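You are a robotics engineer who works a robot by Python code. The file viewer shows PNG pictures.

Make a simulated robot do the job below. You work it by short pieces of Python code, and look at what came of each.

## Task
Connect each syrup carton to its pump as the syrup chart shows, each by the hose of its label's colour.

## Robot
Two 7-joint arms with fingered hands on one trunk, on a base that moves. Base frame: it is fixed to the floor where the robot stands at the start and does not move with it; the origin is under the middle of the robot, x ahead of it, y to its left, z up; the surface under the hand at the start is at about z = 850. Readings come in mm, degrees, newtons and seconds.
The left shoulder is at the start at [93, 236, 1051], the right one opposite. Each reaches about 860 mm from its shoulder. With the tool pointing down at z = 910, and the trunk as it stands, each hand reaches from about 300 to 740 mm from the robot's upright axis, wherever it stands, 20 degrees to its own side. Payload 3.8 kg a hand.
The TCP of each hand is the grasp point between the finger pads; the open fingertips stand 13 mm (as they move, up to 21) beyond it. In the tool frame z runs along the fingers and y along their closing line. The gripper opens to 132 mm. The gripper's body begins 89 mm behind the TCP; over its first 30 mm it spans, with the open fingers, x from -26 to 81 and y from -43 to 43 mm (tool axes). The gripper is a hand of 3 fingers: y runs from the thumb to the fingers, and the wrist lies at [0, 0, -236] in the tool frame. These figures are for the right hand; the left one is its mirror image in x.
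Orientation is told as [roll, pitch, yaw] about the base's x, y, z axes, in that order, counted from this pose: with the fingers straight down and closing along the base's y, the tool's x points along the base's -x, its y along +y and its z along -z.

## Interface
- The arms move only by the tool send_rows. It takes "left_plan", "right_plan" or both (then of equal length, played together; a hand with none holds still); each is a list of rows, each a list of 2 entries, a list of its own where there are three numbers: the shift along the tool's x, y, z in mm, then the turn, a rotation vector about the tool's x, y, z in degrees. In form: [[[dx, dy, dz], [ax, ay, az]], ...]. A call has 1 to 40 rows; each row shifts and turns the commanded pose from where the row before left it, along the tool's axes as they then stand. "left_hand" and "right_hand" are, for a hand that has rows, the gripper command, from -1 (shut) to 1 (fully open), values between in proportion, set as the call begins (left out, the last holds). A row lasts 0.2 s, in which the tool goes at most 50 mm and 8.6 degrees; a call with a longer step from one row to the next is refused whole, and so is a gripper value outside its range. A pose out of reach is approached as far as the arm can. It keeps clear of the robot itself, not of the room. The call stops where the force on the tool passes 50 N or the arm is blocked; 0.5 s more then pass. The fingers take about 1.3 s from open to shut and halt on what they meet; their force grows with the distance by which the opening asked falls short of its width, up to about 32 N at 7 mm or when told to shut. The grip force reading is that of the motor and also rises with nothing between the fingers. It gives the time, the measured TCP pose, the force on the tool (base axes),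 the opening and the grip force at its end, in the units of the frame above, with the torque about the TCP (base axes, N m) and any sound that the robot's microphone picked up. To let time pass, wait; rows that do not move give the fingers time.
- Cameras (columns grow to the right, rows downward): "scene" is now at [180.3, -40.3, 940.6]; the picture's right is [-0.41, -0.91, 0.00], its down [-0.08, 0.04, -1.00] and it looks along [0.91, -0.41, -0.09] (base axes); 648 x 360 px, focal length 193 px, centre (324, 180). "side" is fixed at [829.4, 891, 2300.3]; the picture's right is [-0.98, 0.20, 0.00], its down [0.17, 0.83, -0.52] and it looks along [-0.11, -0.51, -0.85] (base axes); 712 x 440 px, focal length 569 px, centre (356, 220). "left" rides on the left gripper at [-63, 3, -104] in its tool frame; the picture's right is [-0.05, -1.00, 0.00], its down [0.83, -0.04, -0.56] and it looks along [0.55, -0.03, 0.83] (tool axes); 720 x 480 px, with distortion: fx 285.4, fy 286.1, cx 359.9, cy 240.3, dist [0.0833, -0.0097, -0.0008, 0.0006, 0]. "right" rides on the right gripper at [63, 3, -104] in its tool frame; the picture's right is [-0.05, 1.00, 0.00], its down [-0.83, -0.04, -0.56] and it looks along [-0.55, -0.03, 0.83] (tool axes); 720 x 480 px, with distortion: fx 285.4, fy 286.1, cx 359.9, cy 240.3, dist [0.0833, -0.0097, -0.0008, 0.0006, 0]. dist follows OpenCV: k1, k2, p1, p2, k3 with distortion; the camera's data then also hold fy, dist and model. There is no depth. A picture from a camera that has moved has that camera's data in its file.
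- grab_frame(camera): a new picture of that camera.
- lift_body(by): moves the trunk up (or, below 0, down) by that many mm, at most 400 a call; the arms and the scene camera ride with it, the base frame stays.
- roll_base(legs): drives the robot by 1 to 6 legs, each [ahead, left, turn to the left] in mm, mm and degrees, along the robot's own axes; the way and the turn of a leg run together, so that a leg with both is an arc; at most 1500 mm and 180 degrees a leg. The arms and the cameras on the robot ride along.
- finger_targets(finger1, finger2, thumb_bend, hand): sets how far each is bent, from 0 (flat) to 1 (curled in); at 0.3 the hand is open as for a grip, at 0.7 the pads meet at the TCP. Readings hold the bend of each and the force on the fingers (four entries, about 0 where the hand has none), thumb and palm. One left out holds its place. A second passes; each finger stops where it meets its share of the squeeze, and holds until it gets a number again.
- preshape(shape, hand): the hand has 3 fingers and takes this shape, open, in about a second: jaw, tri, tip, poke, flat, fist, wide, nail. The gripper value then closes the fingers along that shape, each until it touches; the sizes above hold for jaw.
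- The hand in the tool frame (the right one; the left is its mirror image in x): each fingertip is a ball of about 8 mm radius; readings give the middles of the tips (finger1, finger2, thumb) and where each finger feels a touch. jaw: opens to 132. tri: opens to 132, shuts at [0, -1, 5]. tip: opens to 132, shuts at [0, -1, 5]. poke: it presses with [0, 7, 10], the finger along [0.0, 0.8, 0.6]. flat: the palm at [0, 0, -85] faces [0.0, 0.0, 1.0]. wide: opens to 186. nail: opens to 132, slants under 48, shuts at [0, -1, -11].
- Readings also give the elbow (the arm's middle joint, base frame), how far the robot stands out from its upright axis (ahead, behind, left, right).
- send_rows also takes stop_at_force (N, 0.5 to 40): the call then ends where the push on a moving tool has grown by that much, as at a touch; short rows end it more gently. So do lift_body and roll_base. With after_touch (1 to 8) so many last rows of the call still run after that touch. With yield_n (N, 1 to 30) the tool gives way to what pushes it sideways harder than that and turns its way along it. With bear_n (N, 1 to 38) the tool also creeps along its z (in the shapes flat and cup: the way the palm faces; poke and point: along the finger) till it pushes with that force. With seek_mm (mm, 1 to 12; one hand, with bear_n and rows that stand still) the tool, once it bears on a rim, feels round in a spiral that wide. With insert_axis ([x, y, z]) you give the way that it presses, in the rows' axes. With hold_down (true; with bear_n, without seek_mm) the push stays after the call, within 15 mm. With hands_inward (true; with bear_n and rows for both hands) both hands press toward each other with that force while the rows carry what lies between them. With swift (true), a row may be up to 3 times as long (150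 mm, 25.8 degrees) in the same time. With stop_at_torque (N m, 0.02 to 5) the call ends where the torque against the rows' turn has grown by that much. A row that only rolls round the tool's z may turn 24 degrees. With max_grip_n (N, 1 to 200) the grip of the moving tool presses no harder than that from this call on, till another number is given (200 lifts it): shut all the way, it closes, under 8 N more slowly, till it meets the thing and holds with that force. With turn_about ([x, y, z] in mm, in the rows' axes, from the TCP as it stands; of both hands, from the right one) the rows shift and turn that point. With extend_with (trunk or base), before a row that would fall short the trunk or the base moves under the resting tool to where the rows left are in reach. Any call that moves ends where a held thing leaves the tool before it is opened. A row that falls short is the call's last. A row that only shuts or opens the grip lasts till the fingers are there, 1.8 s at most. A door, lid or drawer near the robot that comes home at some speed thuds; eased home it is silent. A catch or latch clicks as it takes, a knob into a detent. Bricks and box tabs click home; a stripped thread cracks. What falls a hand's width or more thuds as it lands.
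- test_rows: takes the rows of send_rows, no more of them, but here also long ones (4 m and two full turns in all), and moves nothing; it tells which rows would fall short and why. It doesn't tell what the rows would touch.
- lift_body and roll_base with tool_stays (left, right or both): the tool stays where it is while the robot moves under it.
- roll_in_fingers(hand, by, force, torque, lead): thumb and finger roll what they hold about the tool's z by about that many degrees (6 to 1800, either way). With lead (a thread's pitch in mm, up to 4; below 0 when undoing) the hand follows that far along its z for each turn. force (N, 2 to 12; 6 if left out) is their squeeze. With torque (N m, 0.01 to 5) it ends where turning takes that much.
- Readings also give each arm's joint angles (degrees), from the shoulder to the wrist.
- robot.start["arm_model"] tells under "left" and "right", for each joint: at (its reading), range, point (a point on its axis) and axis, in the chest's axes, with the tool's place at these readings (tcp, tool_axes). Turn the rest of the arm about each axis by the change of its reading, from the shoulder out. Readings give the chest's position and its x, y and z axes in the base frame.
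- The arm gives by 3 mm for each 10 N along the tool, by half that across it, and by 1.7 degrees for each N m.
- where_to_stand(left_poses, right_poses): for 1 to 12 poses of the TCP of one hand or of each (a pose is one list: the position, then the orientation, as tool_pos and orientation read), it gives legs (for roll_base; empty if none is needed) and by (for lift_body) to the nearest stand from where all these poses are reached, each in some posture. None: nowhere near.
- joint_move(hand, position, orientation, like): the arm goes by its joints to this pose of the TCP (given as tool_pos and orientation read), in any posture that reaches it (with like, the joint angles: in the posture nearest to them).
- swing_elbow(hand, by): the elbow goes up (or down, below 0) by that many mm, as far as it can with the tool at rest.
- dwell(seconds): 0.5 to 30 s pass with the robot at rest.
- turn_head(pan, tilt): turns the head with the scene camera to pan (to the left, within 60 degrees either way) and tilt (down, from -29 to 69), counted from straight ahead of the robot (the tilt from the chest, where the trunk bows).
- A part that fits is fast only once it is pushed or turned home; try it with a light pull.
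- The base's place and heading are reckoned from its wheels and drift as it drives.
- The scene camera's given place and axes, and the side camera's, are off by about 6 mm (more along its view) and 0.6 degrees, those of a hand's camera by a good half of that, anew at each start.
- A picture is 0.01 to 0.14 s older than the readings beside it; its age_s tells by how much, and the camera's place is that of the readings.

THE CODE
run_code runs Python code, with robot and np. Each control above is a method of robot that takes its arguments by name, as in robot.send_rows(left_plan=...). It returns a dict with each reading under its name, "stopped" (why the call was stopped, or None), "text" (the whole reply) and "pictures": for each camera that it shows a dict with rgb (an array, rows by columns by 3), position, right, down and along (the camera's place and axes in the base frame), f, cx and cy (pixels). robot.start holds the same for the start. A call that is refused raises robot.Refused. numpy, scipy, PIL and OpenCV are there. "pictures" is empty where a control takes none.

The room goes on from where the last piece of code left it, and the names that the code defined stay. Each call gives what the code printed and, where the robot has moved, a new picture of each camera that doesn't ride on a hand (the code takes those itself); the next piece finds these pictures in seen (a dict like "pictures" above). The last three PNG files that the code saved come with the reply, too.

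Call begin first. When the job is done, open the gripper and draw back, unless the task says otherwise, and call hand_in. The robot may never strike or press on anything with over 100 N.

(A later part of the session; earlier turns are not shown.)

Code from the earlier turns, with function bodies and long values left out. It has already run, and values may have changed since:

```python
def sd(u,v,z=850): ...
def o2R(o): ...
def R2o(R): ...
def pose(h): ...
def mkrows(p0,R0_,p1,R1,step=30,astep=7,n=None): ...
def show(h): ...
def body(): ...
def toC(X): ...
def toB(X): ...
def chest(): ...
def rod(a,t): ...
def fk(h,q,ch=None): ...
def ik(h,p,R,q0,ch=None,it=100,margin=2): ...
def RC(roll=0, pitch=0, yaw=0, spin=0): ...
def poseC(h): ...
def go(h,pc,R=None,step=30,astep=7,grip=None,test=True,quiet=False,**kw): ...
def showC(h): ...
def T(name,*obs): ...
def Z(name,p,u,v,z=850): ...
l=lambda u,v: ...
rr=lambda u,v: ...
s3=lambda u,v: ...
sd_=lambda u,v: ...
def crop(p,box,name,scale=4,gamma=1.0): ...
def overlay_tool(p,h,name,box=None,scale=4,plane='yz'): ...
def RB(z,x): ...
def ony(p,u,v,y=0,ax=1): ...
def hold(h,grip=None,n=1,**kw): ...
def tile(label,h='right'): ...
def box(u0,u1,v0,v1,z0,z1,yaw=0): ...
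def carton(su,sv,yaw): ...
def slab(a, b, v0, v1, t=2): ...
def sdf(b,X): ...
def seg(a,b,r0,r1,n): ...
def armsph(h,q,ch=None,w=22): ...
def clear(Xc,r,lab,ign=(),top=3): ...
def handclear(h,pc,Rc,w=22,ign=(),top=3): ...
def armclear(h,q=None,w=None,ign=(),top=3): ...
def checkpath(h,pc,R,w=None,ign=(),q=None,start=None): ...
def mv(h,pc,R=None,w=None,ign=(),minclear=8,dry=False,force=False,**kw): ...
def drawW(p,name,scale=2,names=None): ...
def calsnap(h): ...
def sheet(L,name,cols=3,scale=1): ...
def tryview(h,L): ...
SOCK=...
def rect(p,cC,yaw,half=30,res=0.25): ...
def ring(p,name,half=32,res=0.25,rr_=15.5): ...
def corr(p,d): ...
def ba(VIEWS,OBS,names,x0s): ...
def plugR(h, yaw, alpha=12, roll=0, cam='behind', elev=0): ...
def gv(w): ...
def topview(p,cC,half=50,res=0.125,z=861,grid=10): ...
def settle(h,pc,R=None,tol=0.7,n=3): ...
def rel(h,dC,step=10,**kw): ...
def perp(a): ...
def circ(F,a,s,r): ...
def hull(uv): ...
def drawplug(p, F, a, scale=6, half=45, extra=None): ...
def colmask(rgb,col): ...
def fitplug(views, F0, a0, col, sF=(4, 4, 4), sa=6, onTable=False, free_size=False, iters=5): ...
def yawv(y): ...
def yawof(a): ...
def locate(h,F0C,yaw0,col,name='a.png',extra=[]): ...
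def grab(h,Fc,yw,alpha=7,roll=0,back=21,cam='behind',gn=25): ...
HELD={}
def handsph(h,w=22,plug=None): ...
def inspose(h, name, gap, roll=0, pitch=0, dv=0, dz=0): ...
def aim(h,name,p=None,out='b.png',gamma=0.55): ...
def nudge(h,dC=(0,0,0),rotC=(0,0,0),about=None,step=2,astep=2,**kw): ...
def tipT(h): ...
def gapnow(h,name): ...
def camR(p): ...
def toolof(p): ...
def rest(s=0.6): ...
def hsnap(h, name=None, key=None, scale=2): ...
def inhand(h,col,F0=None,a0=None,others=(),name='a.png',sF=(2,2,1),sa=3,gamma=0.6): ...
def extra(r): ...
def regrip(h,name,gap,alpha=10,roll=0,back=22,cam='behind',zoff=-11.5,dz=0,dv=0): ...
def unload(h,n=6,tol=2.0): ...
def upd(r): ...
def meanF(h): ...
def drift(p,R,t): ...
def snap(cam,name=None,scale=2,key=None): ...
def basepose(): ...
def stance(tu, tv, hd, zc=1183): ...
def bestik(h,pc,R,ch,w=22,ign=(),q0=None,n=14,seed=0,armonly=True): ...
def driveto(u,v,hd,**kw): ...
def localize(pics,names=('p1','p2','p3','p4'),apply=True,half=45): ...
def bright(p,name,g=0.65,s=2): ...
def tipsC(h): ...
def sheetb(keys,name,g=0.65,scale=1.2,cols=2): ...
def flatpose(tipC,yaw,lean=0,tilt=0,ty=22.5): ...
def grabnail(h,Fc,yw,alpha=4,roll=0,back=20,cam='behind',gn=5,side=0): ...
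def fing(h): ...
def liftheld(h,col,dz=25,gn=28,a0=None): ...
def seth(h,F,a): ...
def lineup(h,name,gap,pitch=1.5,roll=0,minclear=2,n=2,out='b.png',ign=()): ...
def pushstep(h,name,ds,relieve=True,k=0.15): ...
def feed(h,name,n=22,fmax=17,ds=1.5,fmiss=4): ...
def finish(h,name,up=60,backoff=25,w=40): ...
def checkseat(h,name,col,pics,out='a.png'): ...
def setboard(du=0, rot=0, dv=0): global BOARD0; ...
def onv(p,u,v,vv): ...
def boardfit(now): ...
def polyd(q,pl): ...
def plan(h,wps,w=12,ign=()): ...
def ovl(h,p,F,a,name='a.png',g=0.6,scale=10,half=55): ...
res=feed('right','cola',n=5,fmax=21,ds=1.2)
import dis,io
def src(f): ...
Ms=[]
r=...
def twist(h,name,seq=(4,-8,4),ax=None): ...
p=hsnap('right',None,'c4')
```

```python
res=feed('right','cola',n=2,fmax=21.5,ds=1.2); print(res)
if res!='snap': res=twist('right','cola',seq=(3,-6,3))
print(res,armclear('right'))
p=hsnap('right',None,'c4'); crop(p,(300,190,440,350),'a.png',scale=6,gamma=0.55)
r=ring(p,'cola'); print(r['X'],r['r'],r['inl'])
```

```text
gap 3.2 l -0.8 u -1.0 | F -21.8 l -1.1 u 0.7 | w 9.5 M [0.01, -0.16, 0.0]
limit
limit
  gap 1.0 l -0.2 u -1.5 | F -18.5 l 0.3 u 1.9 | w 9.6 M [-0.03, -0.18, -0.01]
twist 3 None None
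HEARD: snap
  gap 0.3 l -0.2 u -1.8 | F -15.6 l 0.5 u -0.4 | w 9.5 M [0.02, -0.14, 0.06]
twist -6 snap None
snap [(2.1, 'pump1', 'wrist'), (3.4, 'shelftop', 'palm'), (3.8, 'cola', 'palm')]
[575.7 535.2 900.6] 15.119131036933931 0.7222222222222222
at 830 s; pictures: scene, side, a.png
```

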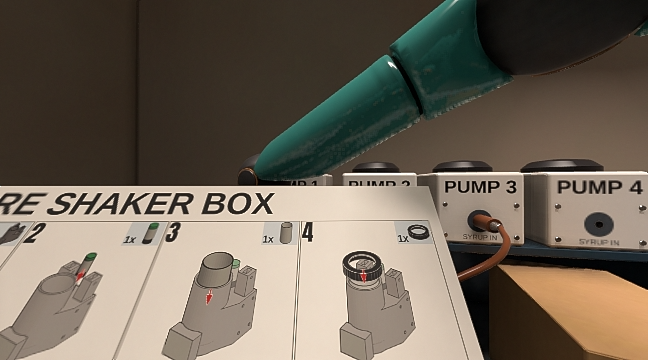

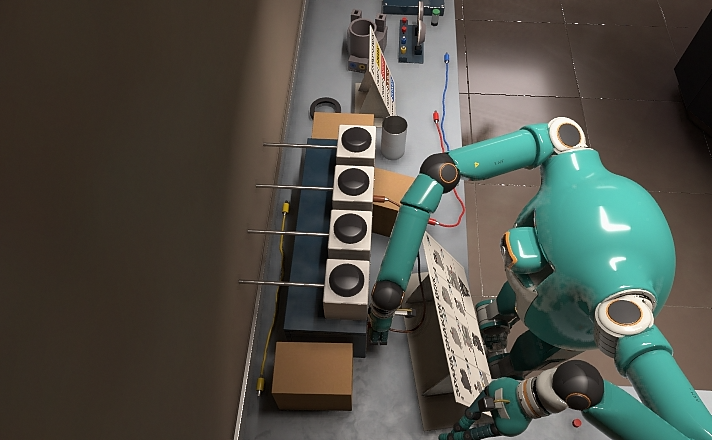

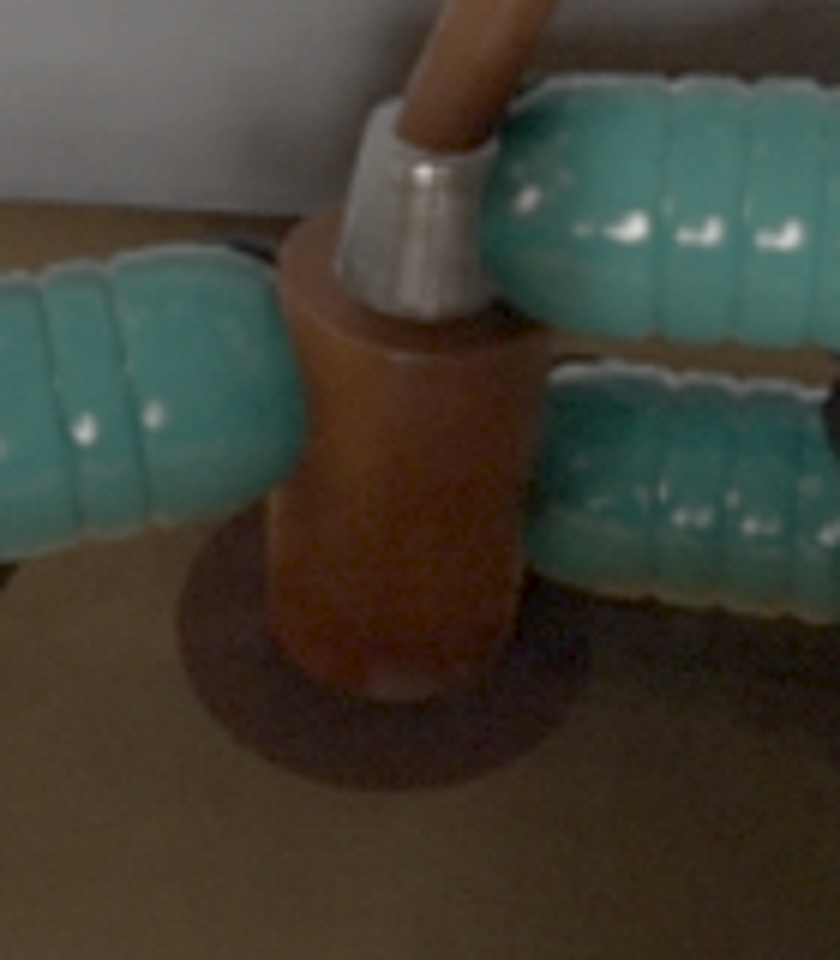

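```python
unload('right')
hold('right',gv(38),5); showC('right')
nudge('right',(-8,0,3),step=3,quiet=True,stop_at_force=4)
nudge('right',(-6,0,30),step=5,quiet=True,stop_at_force=4)
rest(0.5); showC('right'); print(armclear('right'))
p=hsnap('right',None,'c5'); crop(p,(280,130,460,330),'a.png',scale=5,gamma=0.55)
wps=[([538,545,1000],plugR('right',3,4,3)),([538,555,1080],plugR('right',3,5,5)),([540,555,1160],plugR('right',0,8,5)),([530,520,1260],plugR('right',0,20,0))]
plan('right',wps,w=38)
```

```text
unloaded [-0.1  0.8 -0.5]
right C [553.3 534.9 887.3] ori [-3.3 -5.2  4.2] F [ 0.   0.3 -0.2] w 38.8 gf 0.0 q [ 109.4   11.8 -108.3   63.4  111.3  -64.7  -18.1] elbC [ 425.2  296.4 1241.8]
right C [538.9 534.8 919.1] ori [-3.3 -5.2  4.2] F [ 0.6 -0.9  1.2] w 38.8 gf 0.1 q [ 113.4   14.3 -107.5   68.6  113.   -65.7  -15.7] elbC [ 423.3  288.3 1268.8]
[(15.6, 'shelftop', 'palm'), (18.6, 'pump1', 'palm'), (19.0, 'shelfL', 'finger')]
[ 538  545 1000] ([(14.3, 'board', 'cam', np.float64(1.0)), (17.5, 'shelftop', 'finger', np.float64(1.0)), (17.6, 'pump1', 'palm', np.float64(1.0))], np.float64(0.2), array([ 118.3,   21. , -101.8,   71.8,  117.7,  -68. ,  -17. ]))
[ 538  555 1080] ([(17.5, 'shelftop', 'finger', np.float64(0.2)), (18.0, 'pump1', 'palm', np.float64(0.2)), (18.6, 'board', 'cam', np.float64(0.2))], np.float64(0.3), array([124. ,  23. , -97.7,  68.6, 121.5, -74. , -19.1]))
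[ 540  555 1160] ([(19.5, 'pump1', 'finger', np.float64(0.4)), (36.9, 'dome1', 'finger', np.float64(0.6)), (46.6, 'pump2', 'thumb', np.float64(0.2))], np.float64(0.0), array([130.6,  23.5, -95.8,  63.2, 123.8, -81.1, -18.4]))
[ 530  520 1260] ([(49.5, 'dome1', 'finger', np.float64(0.14)), (53.9, 'pump1', 'finger', np.float64(0.14)), (74.6, 'pump2', 'thumb', np.float64(0.14))], np.float64(0.2), array([142.4,  28.2, -96.7,  67.3, 120.3, -87.7, -17. ]))
at 839 s; pictures: scene, side, a.png
```

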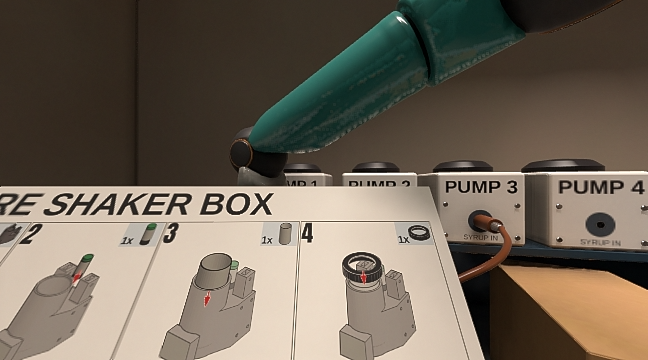

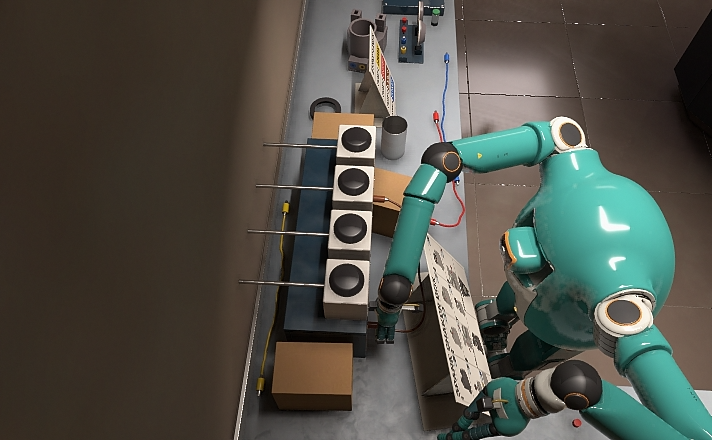

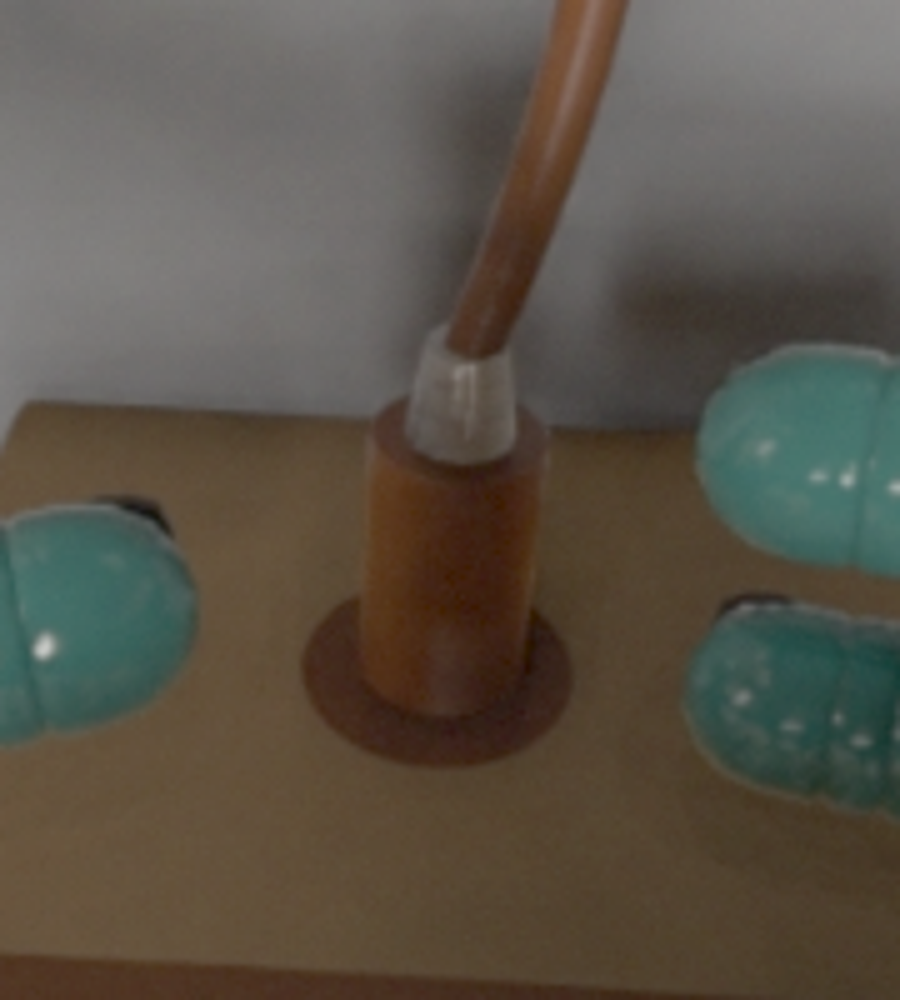

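```python
wps=[([535,580,960],plugR('right',2,4,4)),([535,595,1060],plugR('right',2,5,8)),([538,585,1170],plugR('right',0,8,8)),([520,500,1280],plugR('right',0,25,0))]
for pc,R in wps: mv('right',pc,R,w=38,step=14,stop_at_force=4)
rest(0.5)
d=snap('side',None,2,'d1'); crop(d,(330,170,550,440),'a.png',scale=4,gamma=0.7)
hsnap('right','b.png','r1');
```

```text
check [(17.6, 'shelftop', 'palm', np.float64(0.25)), (18.3, 'shelfL', 'finger', np.float64(0.25)), (19.7, 'pump1', 'palm', np.float64(0.25))] 0.3 
right C [533.9 581.3 959.2] ori [ 4.1 -3.9  1.6] F [-0.7 -0.3  0.1] w 38.8 gf 0.2 q [ 114.2   13.4 -101.3   64.   115.4  -66.3  -15.7] elbC [ 419.8  296.4 1275.8]
  check [(16.9, 'board', 'cam', np.float64(0.33)), (21.1, 'shelfL', 'finger', np.float64(0.17)), (21.7, 'shelftop', 'finger', np.float64(0.5))] 0.3 
right C [ 536.   593.3 1060.4] ori [ 7.8 -4.9  1.3] F [-0.6 -0.1  0. ] w 38.8 gf 0.1 q [121.8  17.5 -96.1  63.1 120.  -71.8 -17.5] elbC [ 408.6  284.4 1327.5]
  check [(29.7, 'pump1', 'thumb', np.float64(0.43)), (42.1, 'dome1', 'palm', np.float64(0.14)), (54.8, 'shelftop', 'thumb', np.float64(0.14))] 0.3 
right C [ 536.7  585.8 1170.2] ori [ 8.5 -8.1 -1.3] F [-0.6 -0.3  0.5] w 38.8 gf 0.0 q [130.6  19.9 -93.3  57.7 123.6 -80.8 -18.4] elbC [ 382.8  281.3 1374.7]
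  check [(58.3, 'dome1', 'thumb', np.float64(0.11)), (61.0, 'pump1', 'thumb', np.float64(0.11)), (97.2, 'pump2', 'thumb', np.float64(0.11))] 0.2 
right C [ 523.7  500.7 1280.3] ori [ -0.2 -24.9   0.1] F [ 0.7  1.3 -0.2] w 38.8 gf 0.1 q [147.4  33.2 -97.6  75.  118.3 -86.5 -14. ] elbC [ 333.5  221.7 1456.6]
at 859 s; pictures: scene, side, a.png, b.png
```

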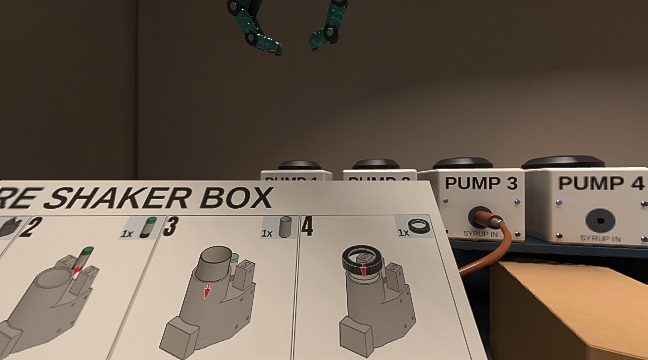

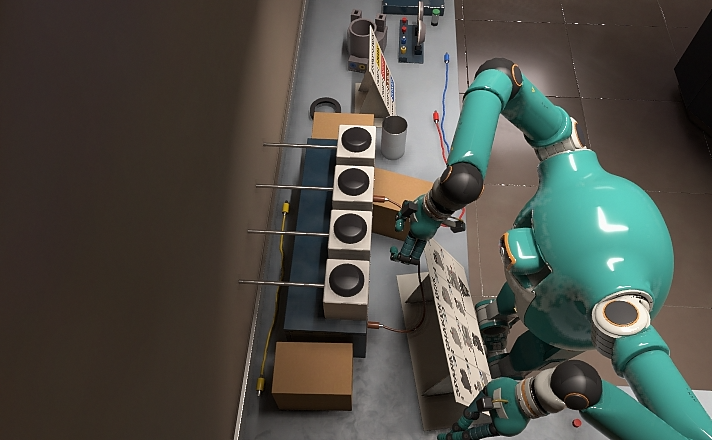

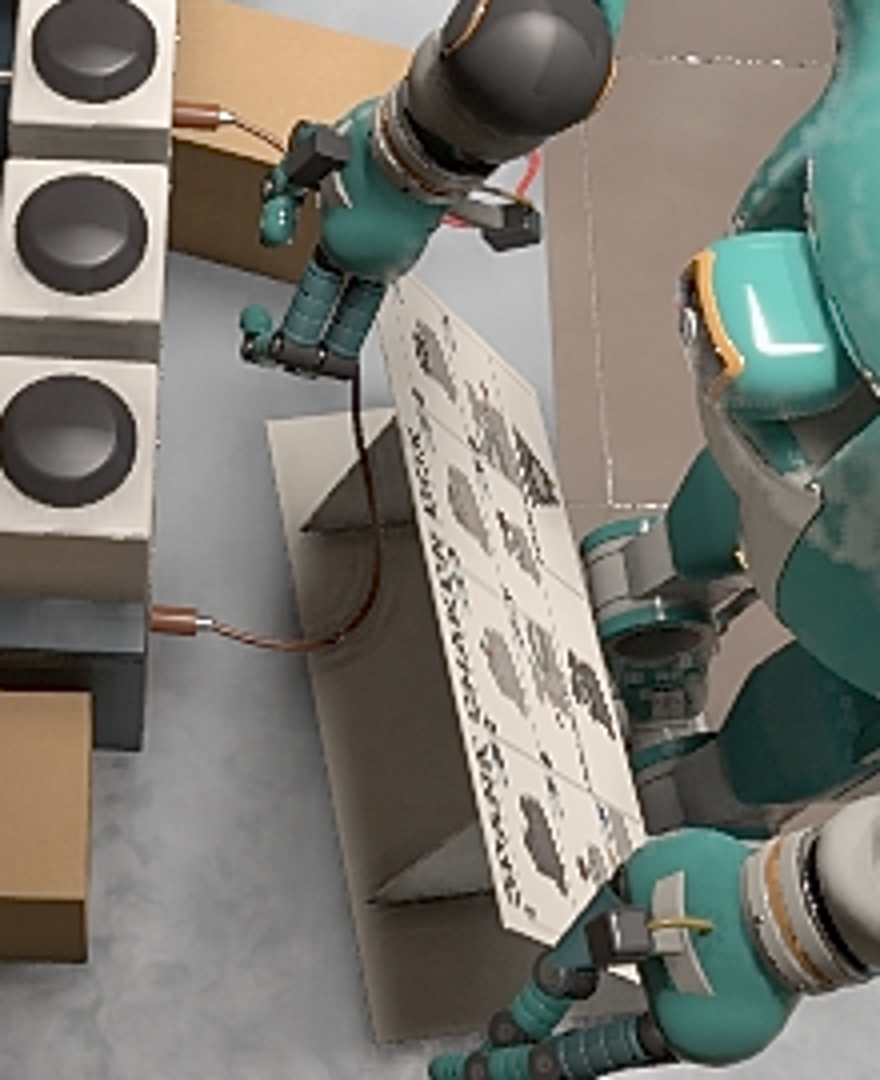

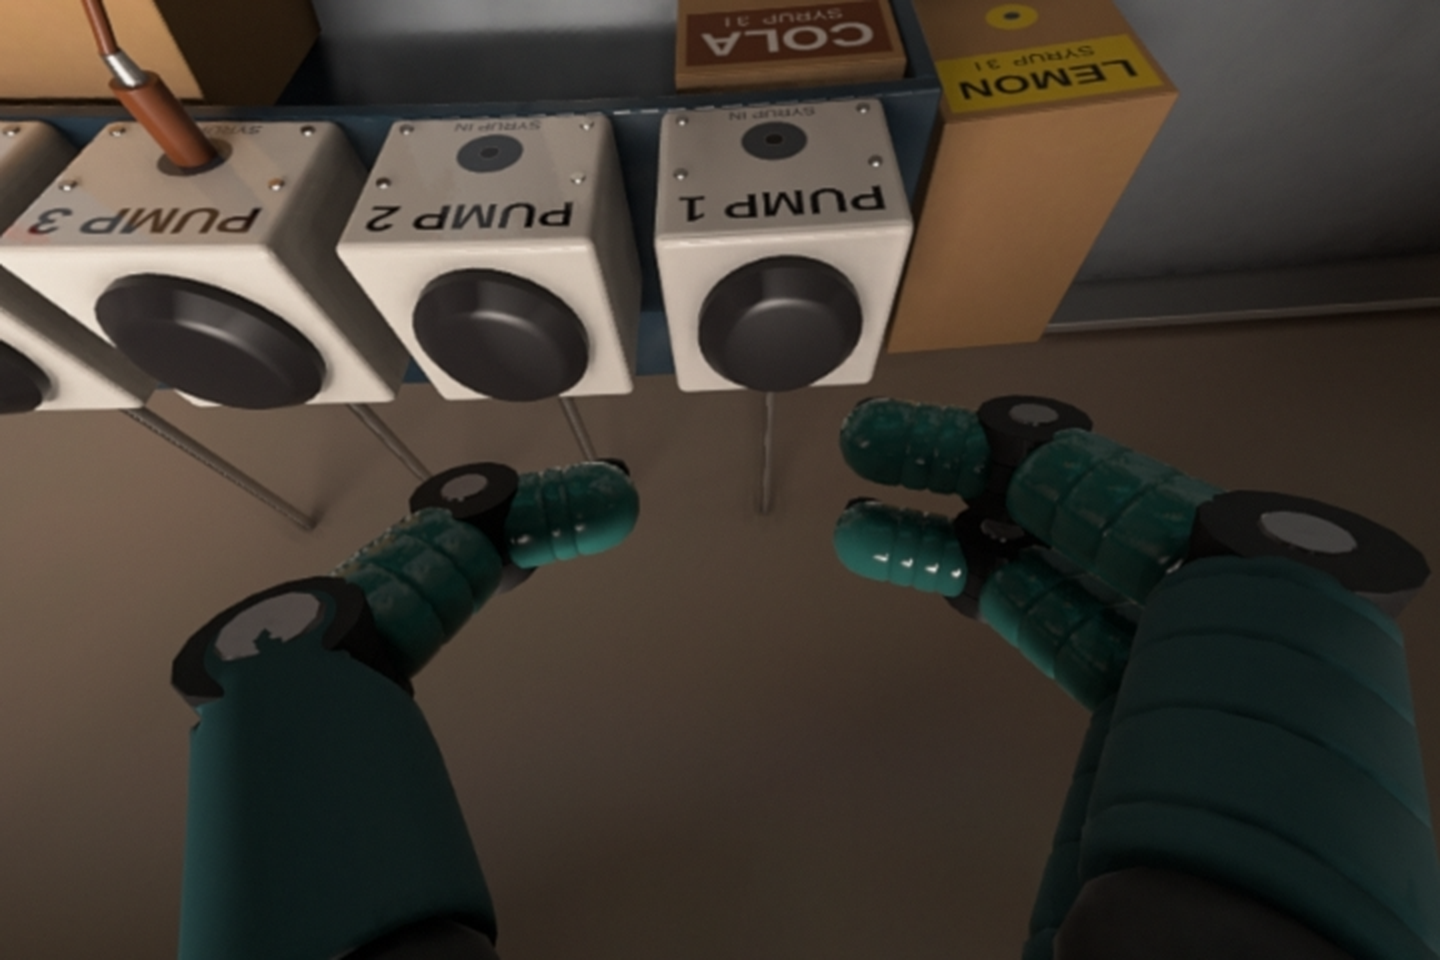

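```python
mv('right',[460,150,1260],plugR('right',-20,20),w=38,step=45,grip=gv(28))
mv('right',[400,-120,1100],plugR('right',-70,6),w=28,step=45)
mv('right',[381,-205,895],plugR('right',-90,4),w=28,step=30)
upd(robot.turn_head(pan=-58,tilt=18))
rest(0.6)
Fc,yw=locate('right',np.array([381,-230,858.5]),-90,'red'); print(Fc,yw)
hsnap('right','b.png','r1');
```

```text
check [(147.5, 'dome1', 'finger', np.float64(0.04)), (148.8, 'dome2', 'finger', np.float64(0.26)), (152.8, 'dome3', 'finger', np.float64(0.65))] 0.0 
right C [ 460.2  146.9 1261.1] ori [  0.1 -20.2 -20.1] F [-0.5 -0.1 -0.5] w 26.5 gf 0.0 q [ 151.5   90.4 -103.9  117.4  114.4 -100.1   -9.2] elbC [ 245.   -75.9 1395.8]
  check [(122.3, 'pump4', 'finger', np.float64(0.48)), (127.5, 'dome4', 'finger', np.float64(0.43)), (133.7, 'cup', 'finger', np.float64(1.0))] 0.0 
right C [ 401.4 -117.  1099.3] ori [ -0.3  -6.1 -70.2] F [0.4 0.6 0.2] w 26.5 gf 0.1 q [ 126.1  128.9 -104.3  113.7   97.  -104.7   -3. ] elbC [ 114.6 -159.5 1253.5]
  check [(47.1, 'counter', 'finger', np.float64(1.0)), (54.3, 'cup', 'finger', np.float64(0.57)), (91.5, 'schart', 'finger', np.float64(1.0))] 0.0 
right C [ 379.3 -204.4  893.9] ori [  0.   -4.1 -89.9] F [-0.6  0.9  0.3] w 26.5 gf 0.0 q [ 102.5  125.1 -128.   102.7   95.   -60.7    1.3] elbC [ 118.3 -155.5 1273.6]
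fit n [48] rms 0.19 sd [0.1 0.2 0.1 0.4 0.2] L,r 30.0 8.45
plug front [ 379.  -234.6  858.7] yaw -87.9
[ 379.  -234.6  858.7] -87.93949226433519
at 869 s; pictures: scene, side, a.png, b.png
```

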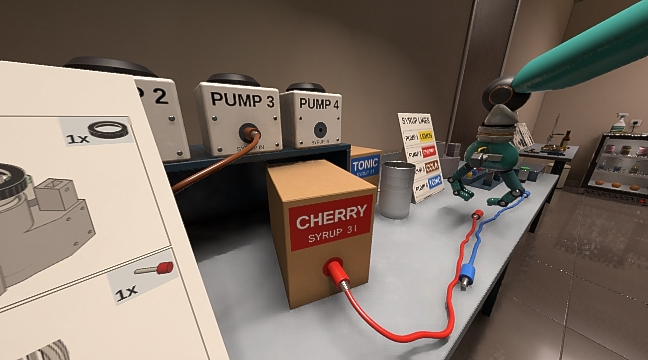

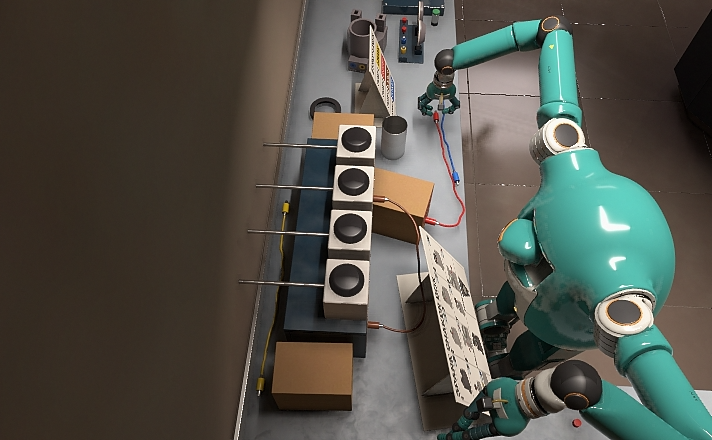

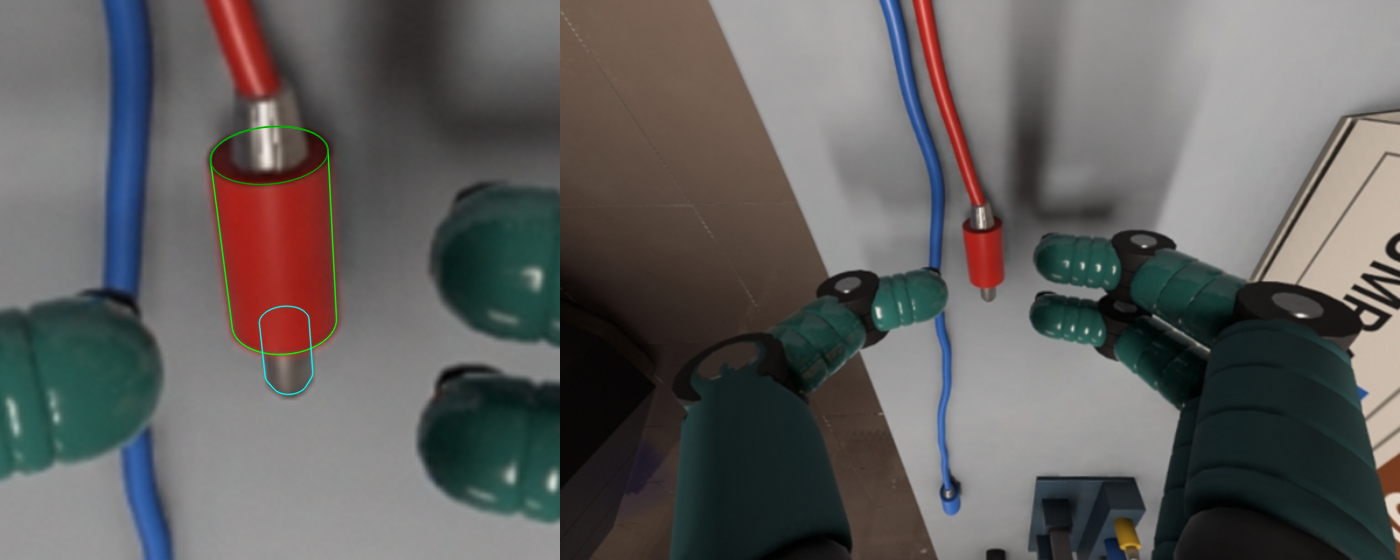

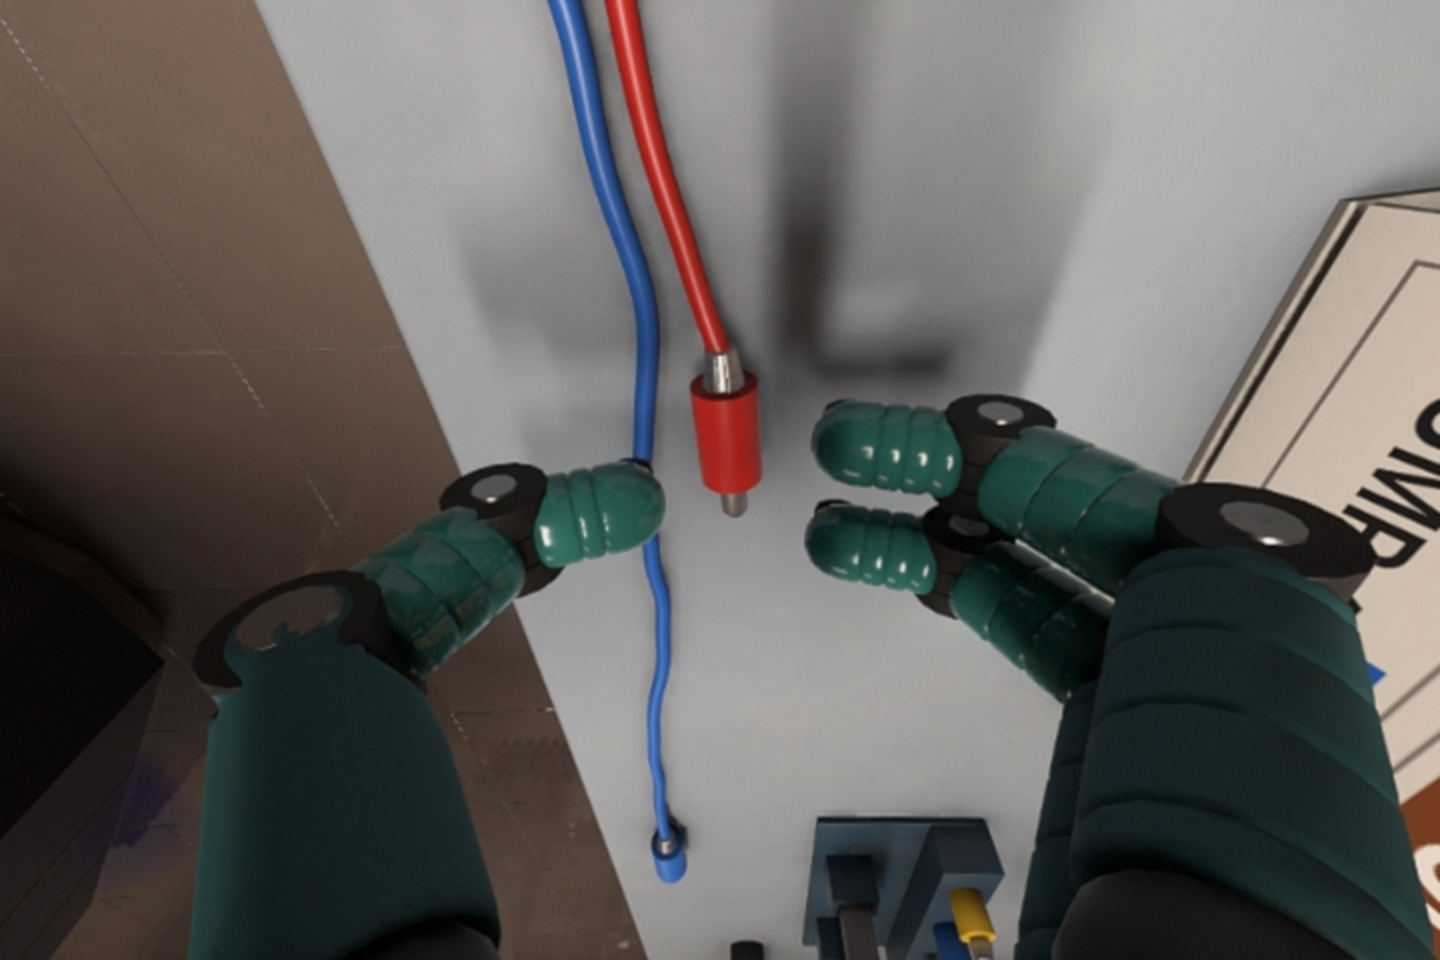

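```python
hold('right',gv(20),3)
Rg=plugR('right',yw,4)
c=Fc-yawv(yw)*15
go('right',[c[0]+1,c[1],875],Rg,test=False,step=8,stop_at_force=4,quiet=True)
go('right',[c[0]+1,c[1],855.5],Rg,test=False,step=4,stop_at_force=3,quiet=True)
rest(0.5); showC('right'); hsnap('right','c.png','r1')
nudge('right',(42,0,0),step=4,stop_at_force=3,quiet=True)
rest(0.8); showC('right')
hsnap('right','b.png','r1');
```

```text
right C [ 377.7 -218.3  855.6] ori [ -0.3  -4.2 -87.7] F [-0.1 -0.7  0.2] w 19.2 gf 0.1 q [  87.3  118.4 -124.7   98.5  101.9  -48.3   -4.5] elbC [ 151.8 -152.5 1282.2]
right C [ 419.4 -219.6  856.3] ori [ -0.3  -4.2 -87.7] F [0.5 0.4 0.8] w 19.3 gf 0.1 q [  87.1  111.6 -123.6   91.9  106.6  -49.1   -5.6] elbC [ 188.6 -147.4 1275.6]
at 877 s; pictures: scene, side, c.png, b.png
```

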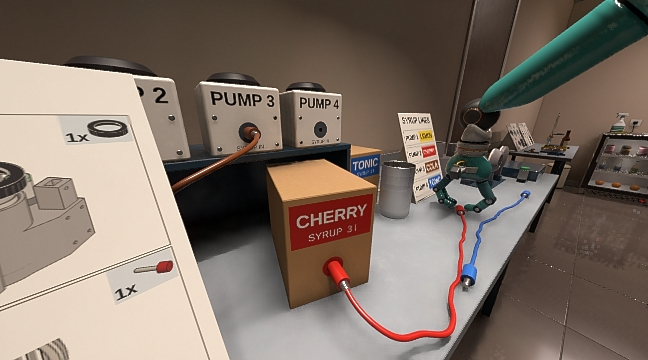

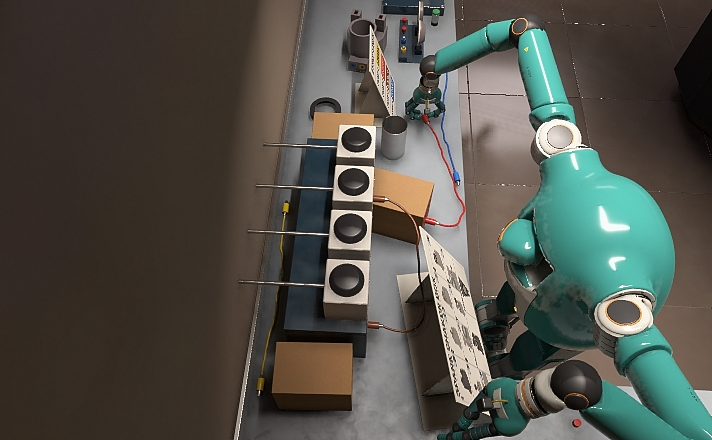

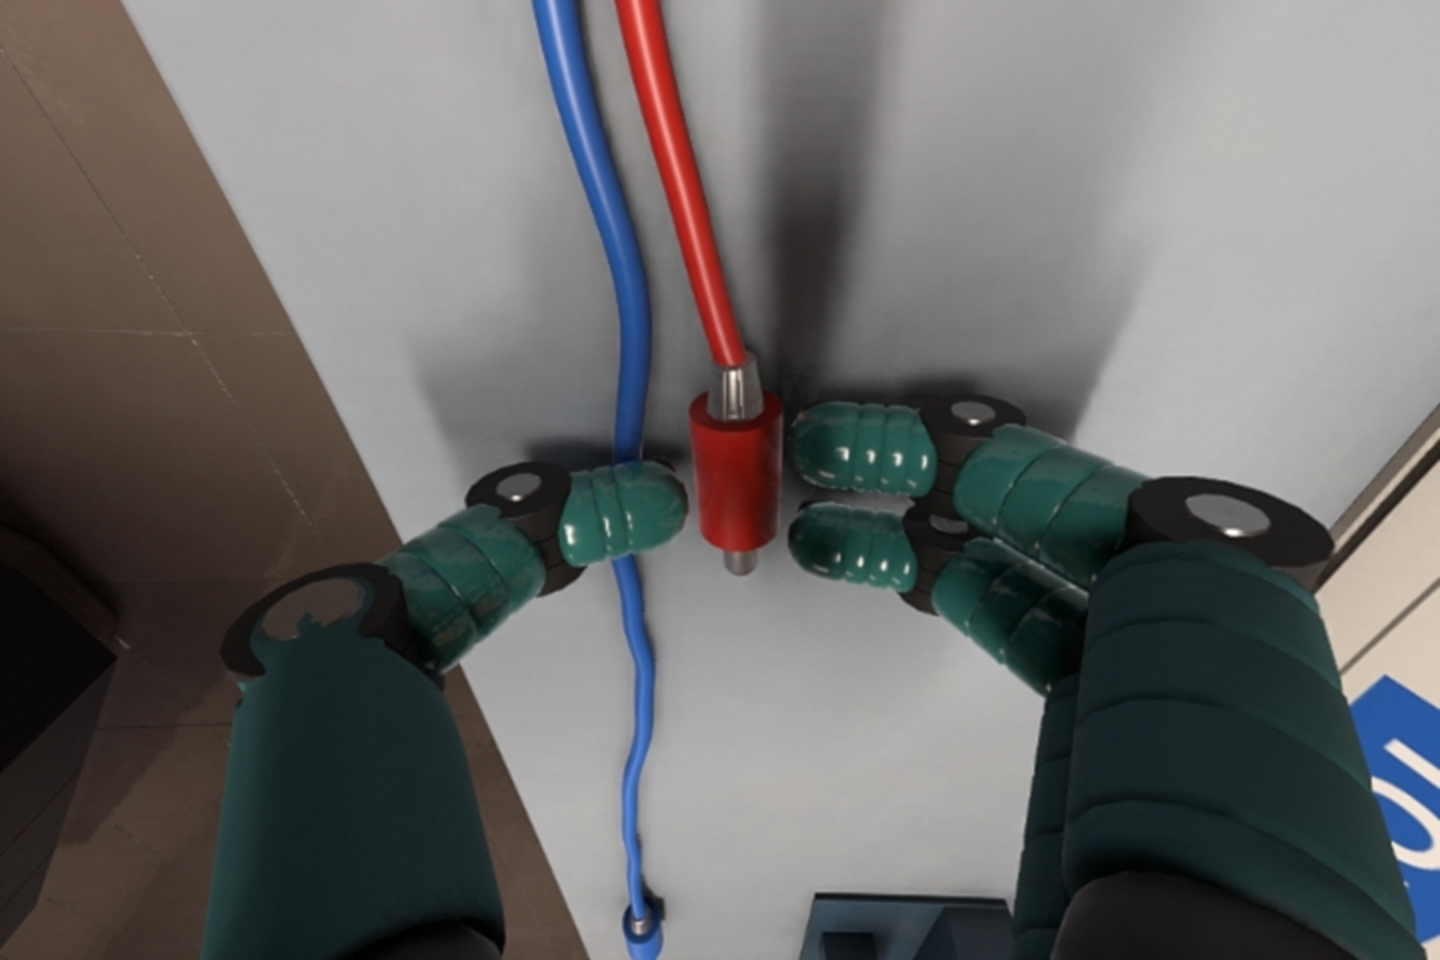

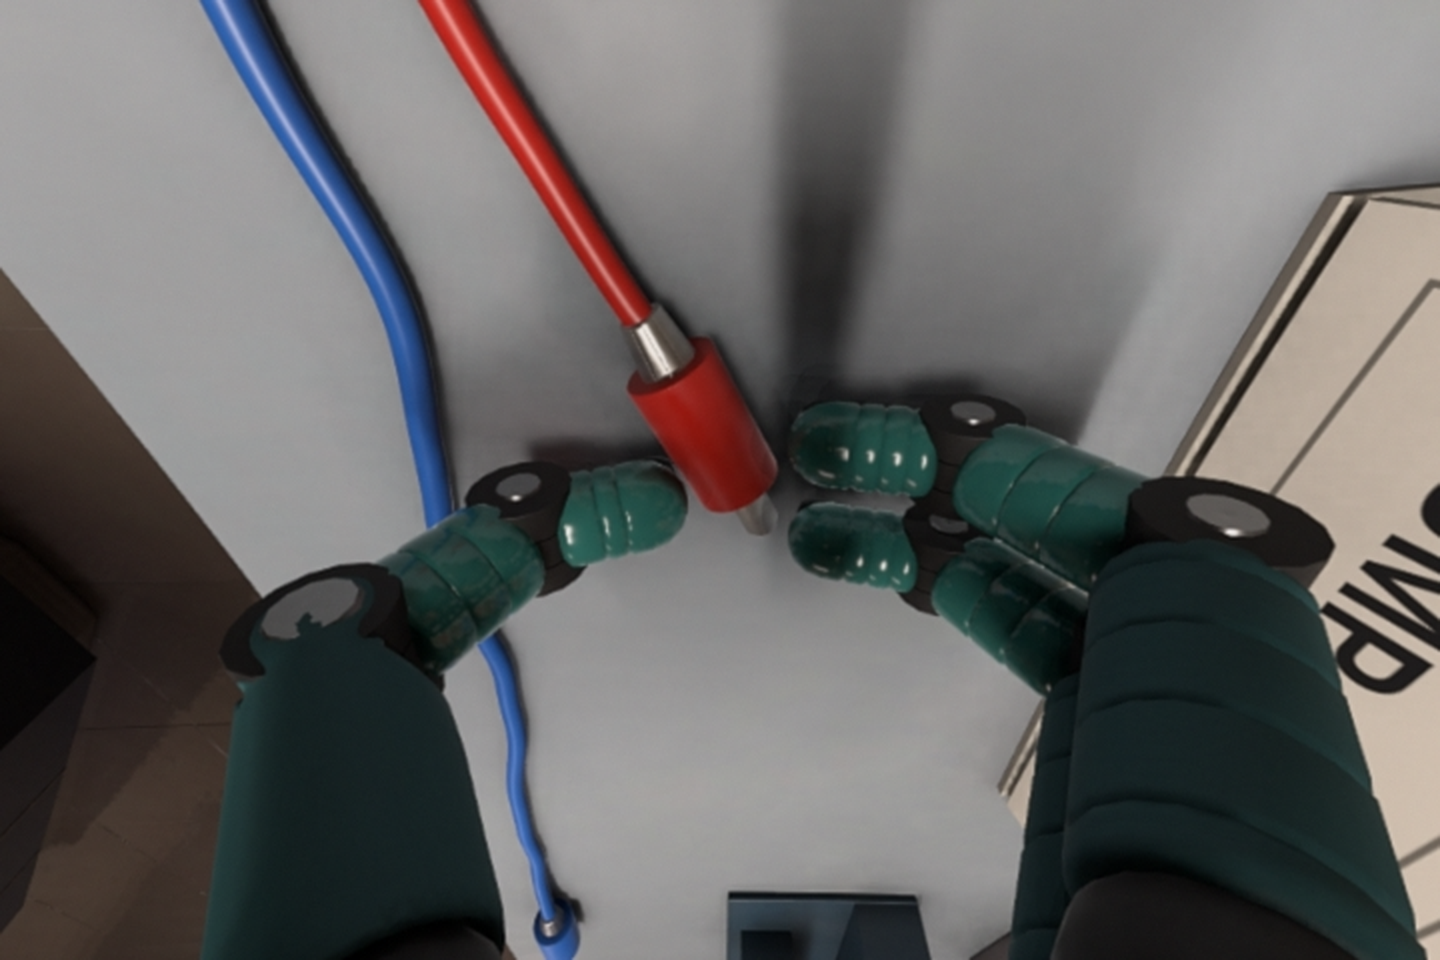

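```python
nudge('right',(0,0,32),step=6,quiet=True,stop_at_force=4)
go('right',[410,-203,890],plugR('right',-66,4),test=False,step=8,grip=gv(28),quiet=True)
rest(1.0)
Fc,yw=locate('right',np.array([421,-224,858.5]),-66,'red',name='b.png'); print(Fc,yw)
```

```text
fit n [49] rms 0.18 sd [0.1 0.2 0.2 0.4 0.2] L,r 29.98 8.41
plug front [ 416.7 -222.5  858.7] yaw -63.9
[ 416.7 -222.5  858.7] -63.869735611115686
at 882 s; pictures: scene, side, b.png
```

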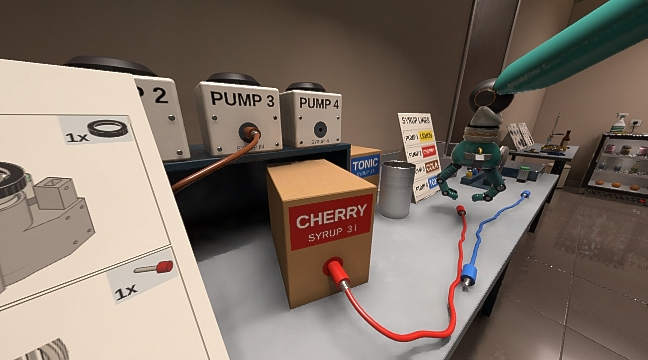

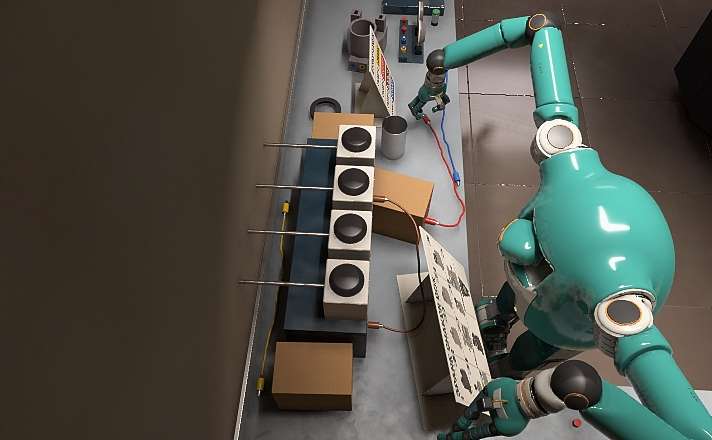

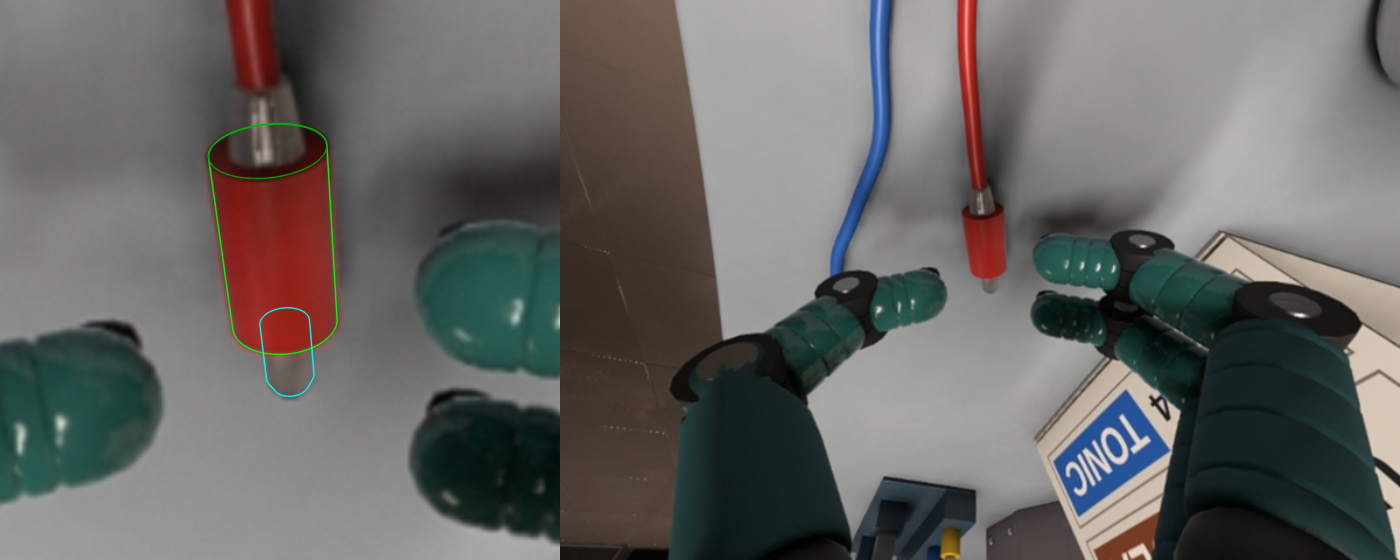

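```python
grabnail('right',Fc,yw,alpha=4,back=20)
t,Rg=poseC('right'); Fg=Rg.T@(Fc-t); ag=Rg.T@yawv(yw); print('geom',np.round(Fg,1),np.round(ag,3))
liftheld('right','red',gn=20)
```

```text
right C [ 408.5 -205.2  856.8] ori [ -0.   -3.9 -63.8] F [ 0.8 -0.3  0. ] w 27.0 gf 0.2 q [  85.1  115.2 -121.3   97.9  103.1  -47.   -26.1] elbC [ 170.5 -148.1 1282.3]
right C [ 408.4 -204.1  847.7] ori [  0.3  -4.  -63.8] F [ 0.3 -0.4  4.8] w 28.1 gf 0.1 q [  84.1  113.6 -122.3   97.   104.   -44.8  -26.3] elbC [ 180.4 -148.5 1279. ]
  tips [[11.8, 20.9, -11.6], [-11.8, 21.9, -12.0], [0.0, -23.1, -12.6]] ff [4.0, 0.0, 0.0, 0.0, 1.0, 0.1] touch [[15.9, 16.8, -3.9], None, [4.2, -17.2, -2.8]] w 28.1 gf 0.1 M [0.07, 0.03, 0.02]
right C [ 408.1 -204.2  847.6] ori [  0.2  -4.  -63.8] F [ 0.  -0.4  1.7] w 14.2 gf 4.7 q [  84.   113.6 -122.2   97.1  103.9  -44.8  -26.2] elbC [ 180.4 -148.5 1279. ]
  tips [[12.2, 14.4, -12.1], [-12.0, 12.9, -11.1], [-0.1, -16.1, -12.1]] ff [3.4, 2.2, 0.0, 0.0, 4.9, 0.0] touch [[11.4, 9.9, -8.1], [-10.8, 6.5, -10.8], [0.4, -9.6, -10.2]] w 14.2 gf 4.7 M [0.07, 0.02, 0.01]
geom [-20.9  -0.4  -9.6] [-1.  -0.   0.1]
right C [ 405.7 -206.2  870.7] ori [  0.2  -4.  -63.8] F [0.1 0.9 0. ] w 13.9 gf 3.0 q [  85.2  117.  -118.8   98.7  102.6  -49.8  -26.3] elbC [ 162.9 -148.3 1285.4]
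  tips [[11.7, 13.9, -11.1], [-11.7, 13.9, -11.7], [-0.1, -16.1, -12.1]] ff [1.4, 2.0, 0.0, 0.0, 3.4, 0.1] touch [[9.6, 7.5, -10.5], [-11.8, 6.9, -11.6], [0.1, -9.9, -12.3]] w 13.9 gf 3.0 M [-0.04, -0.0, 0.02]
  tips [[11.8, 12.9, -11.3], [-12.5, 13.1, -10.0], [0.3, -16.1, -12.0]] ff [5.0, 6.6, 0.0, 0.1, 12.4, 0.1] touch [[7.9, 9.2, -11.1], [-11.6, 7.9, -10.8], [-0.4, -9.7, -11.7]] w 11.1 gf 13.7 M [-0.01, -0.03, 0.02]
fit n [32] rms 0.31 sd [0.5 0.1 0.4 0.4 1.7] L,r 30.0 8.39
in hand F [-20.852  -2.641 -11.458] a [-0.993 -0.073  0.094]
at 894 s; pictures: scene, side, a.png
```

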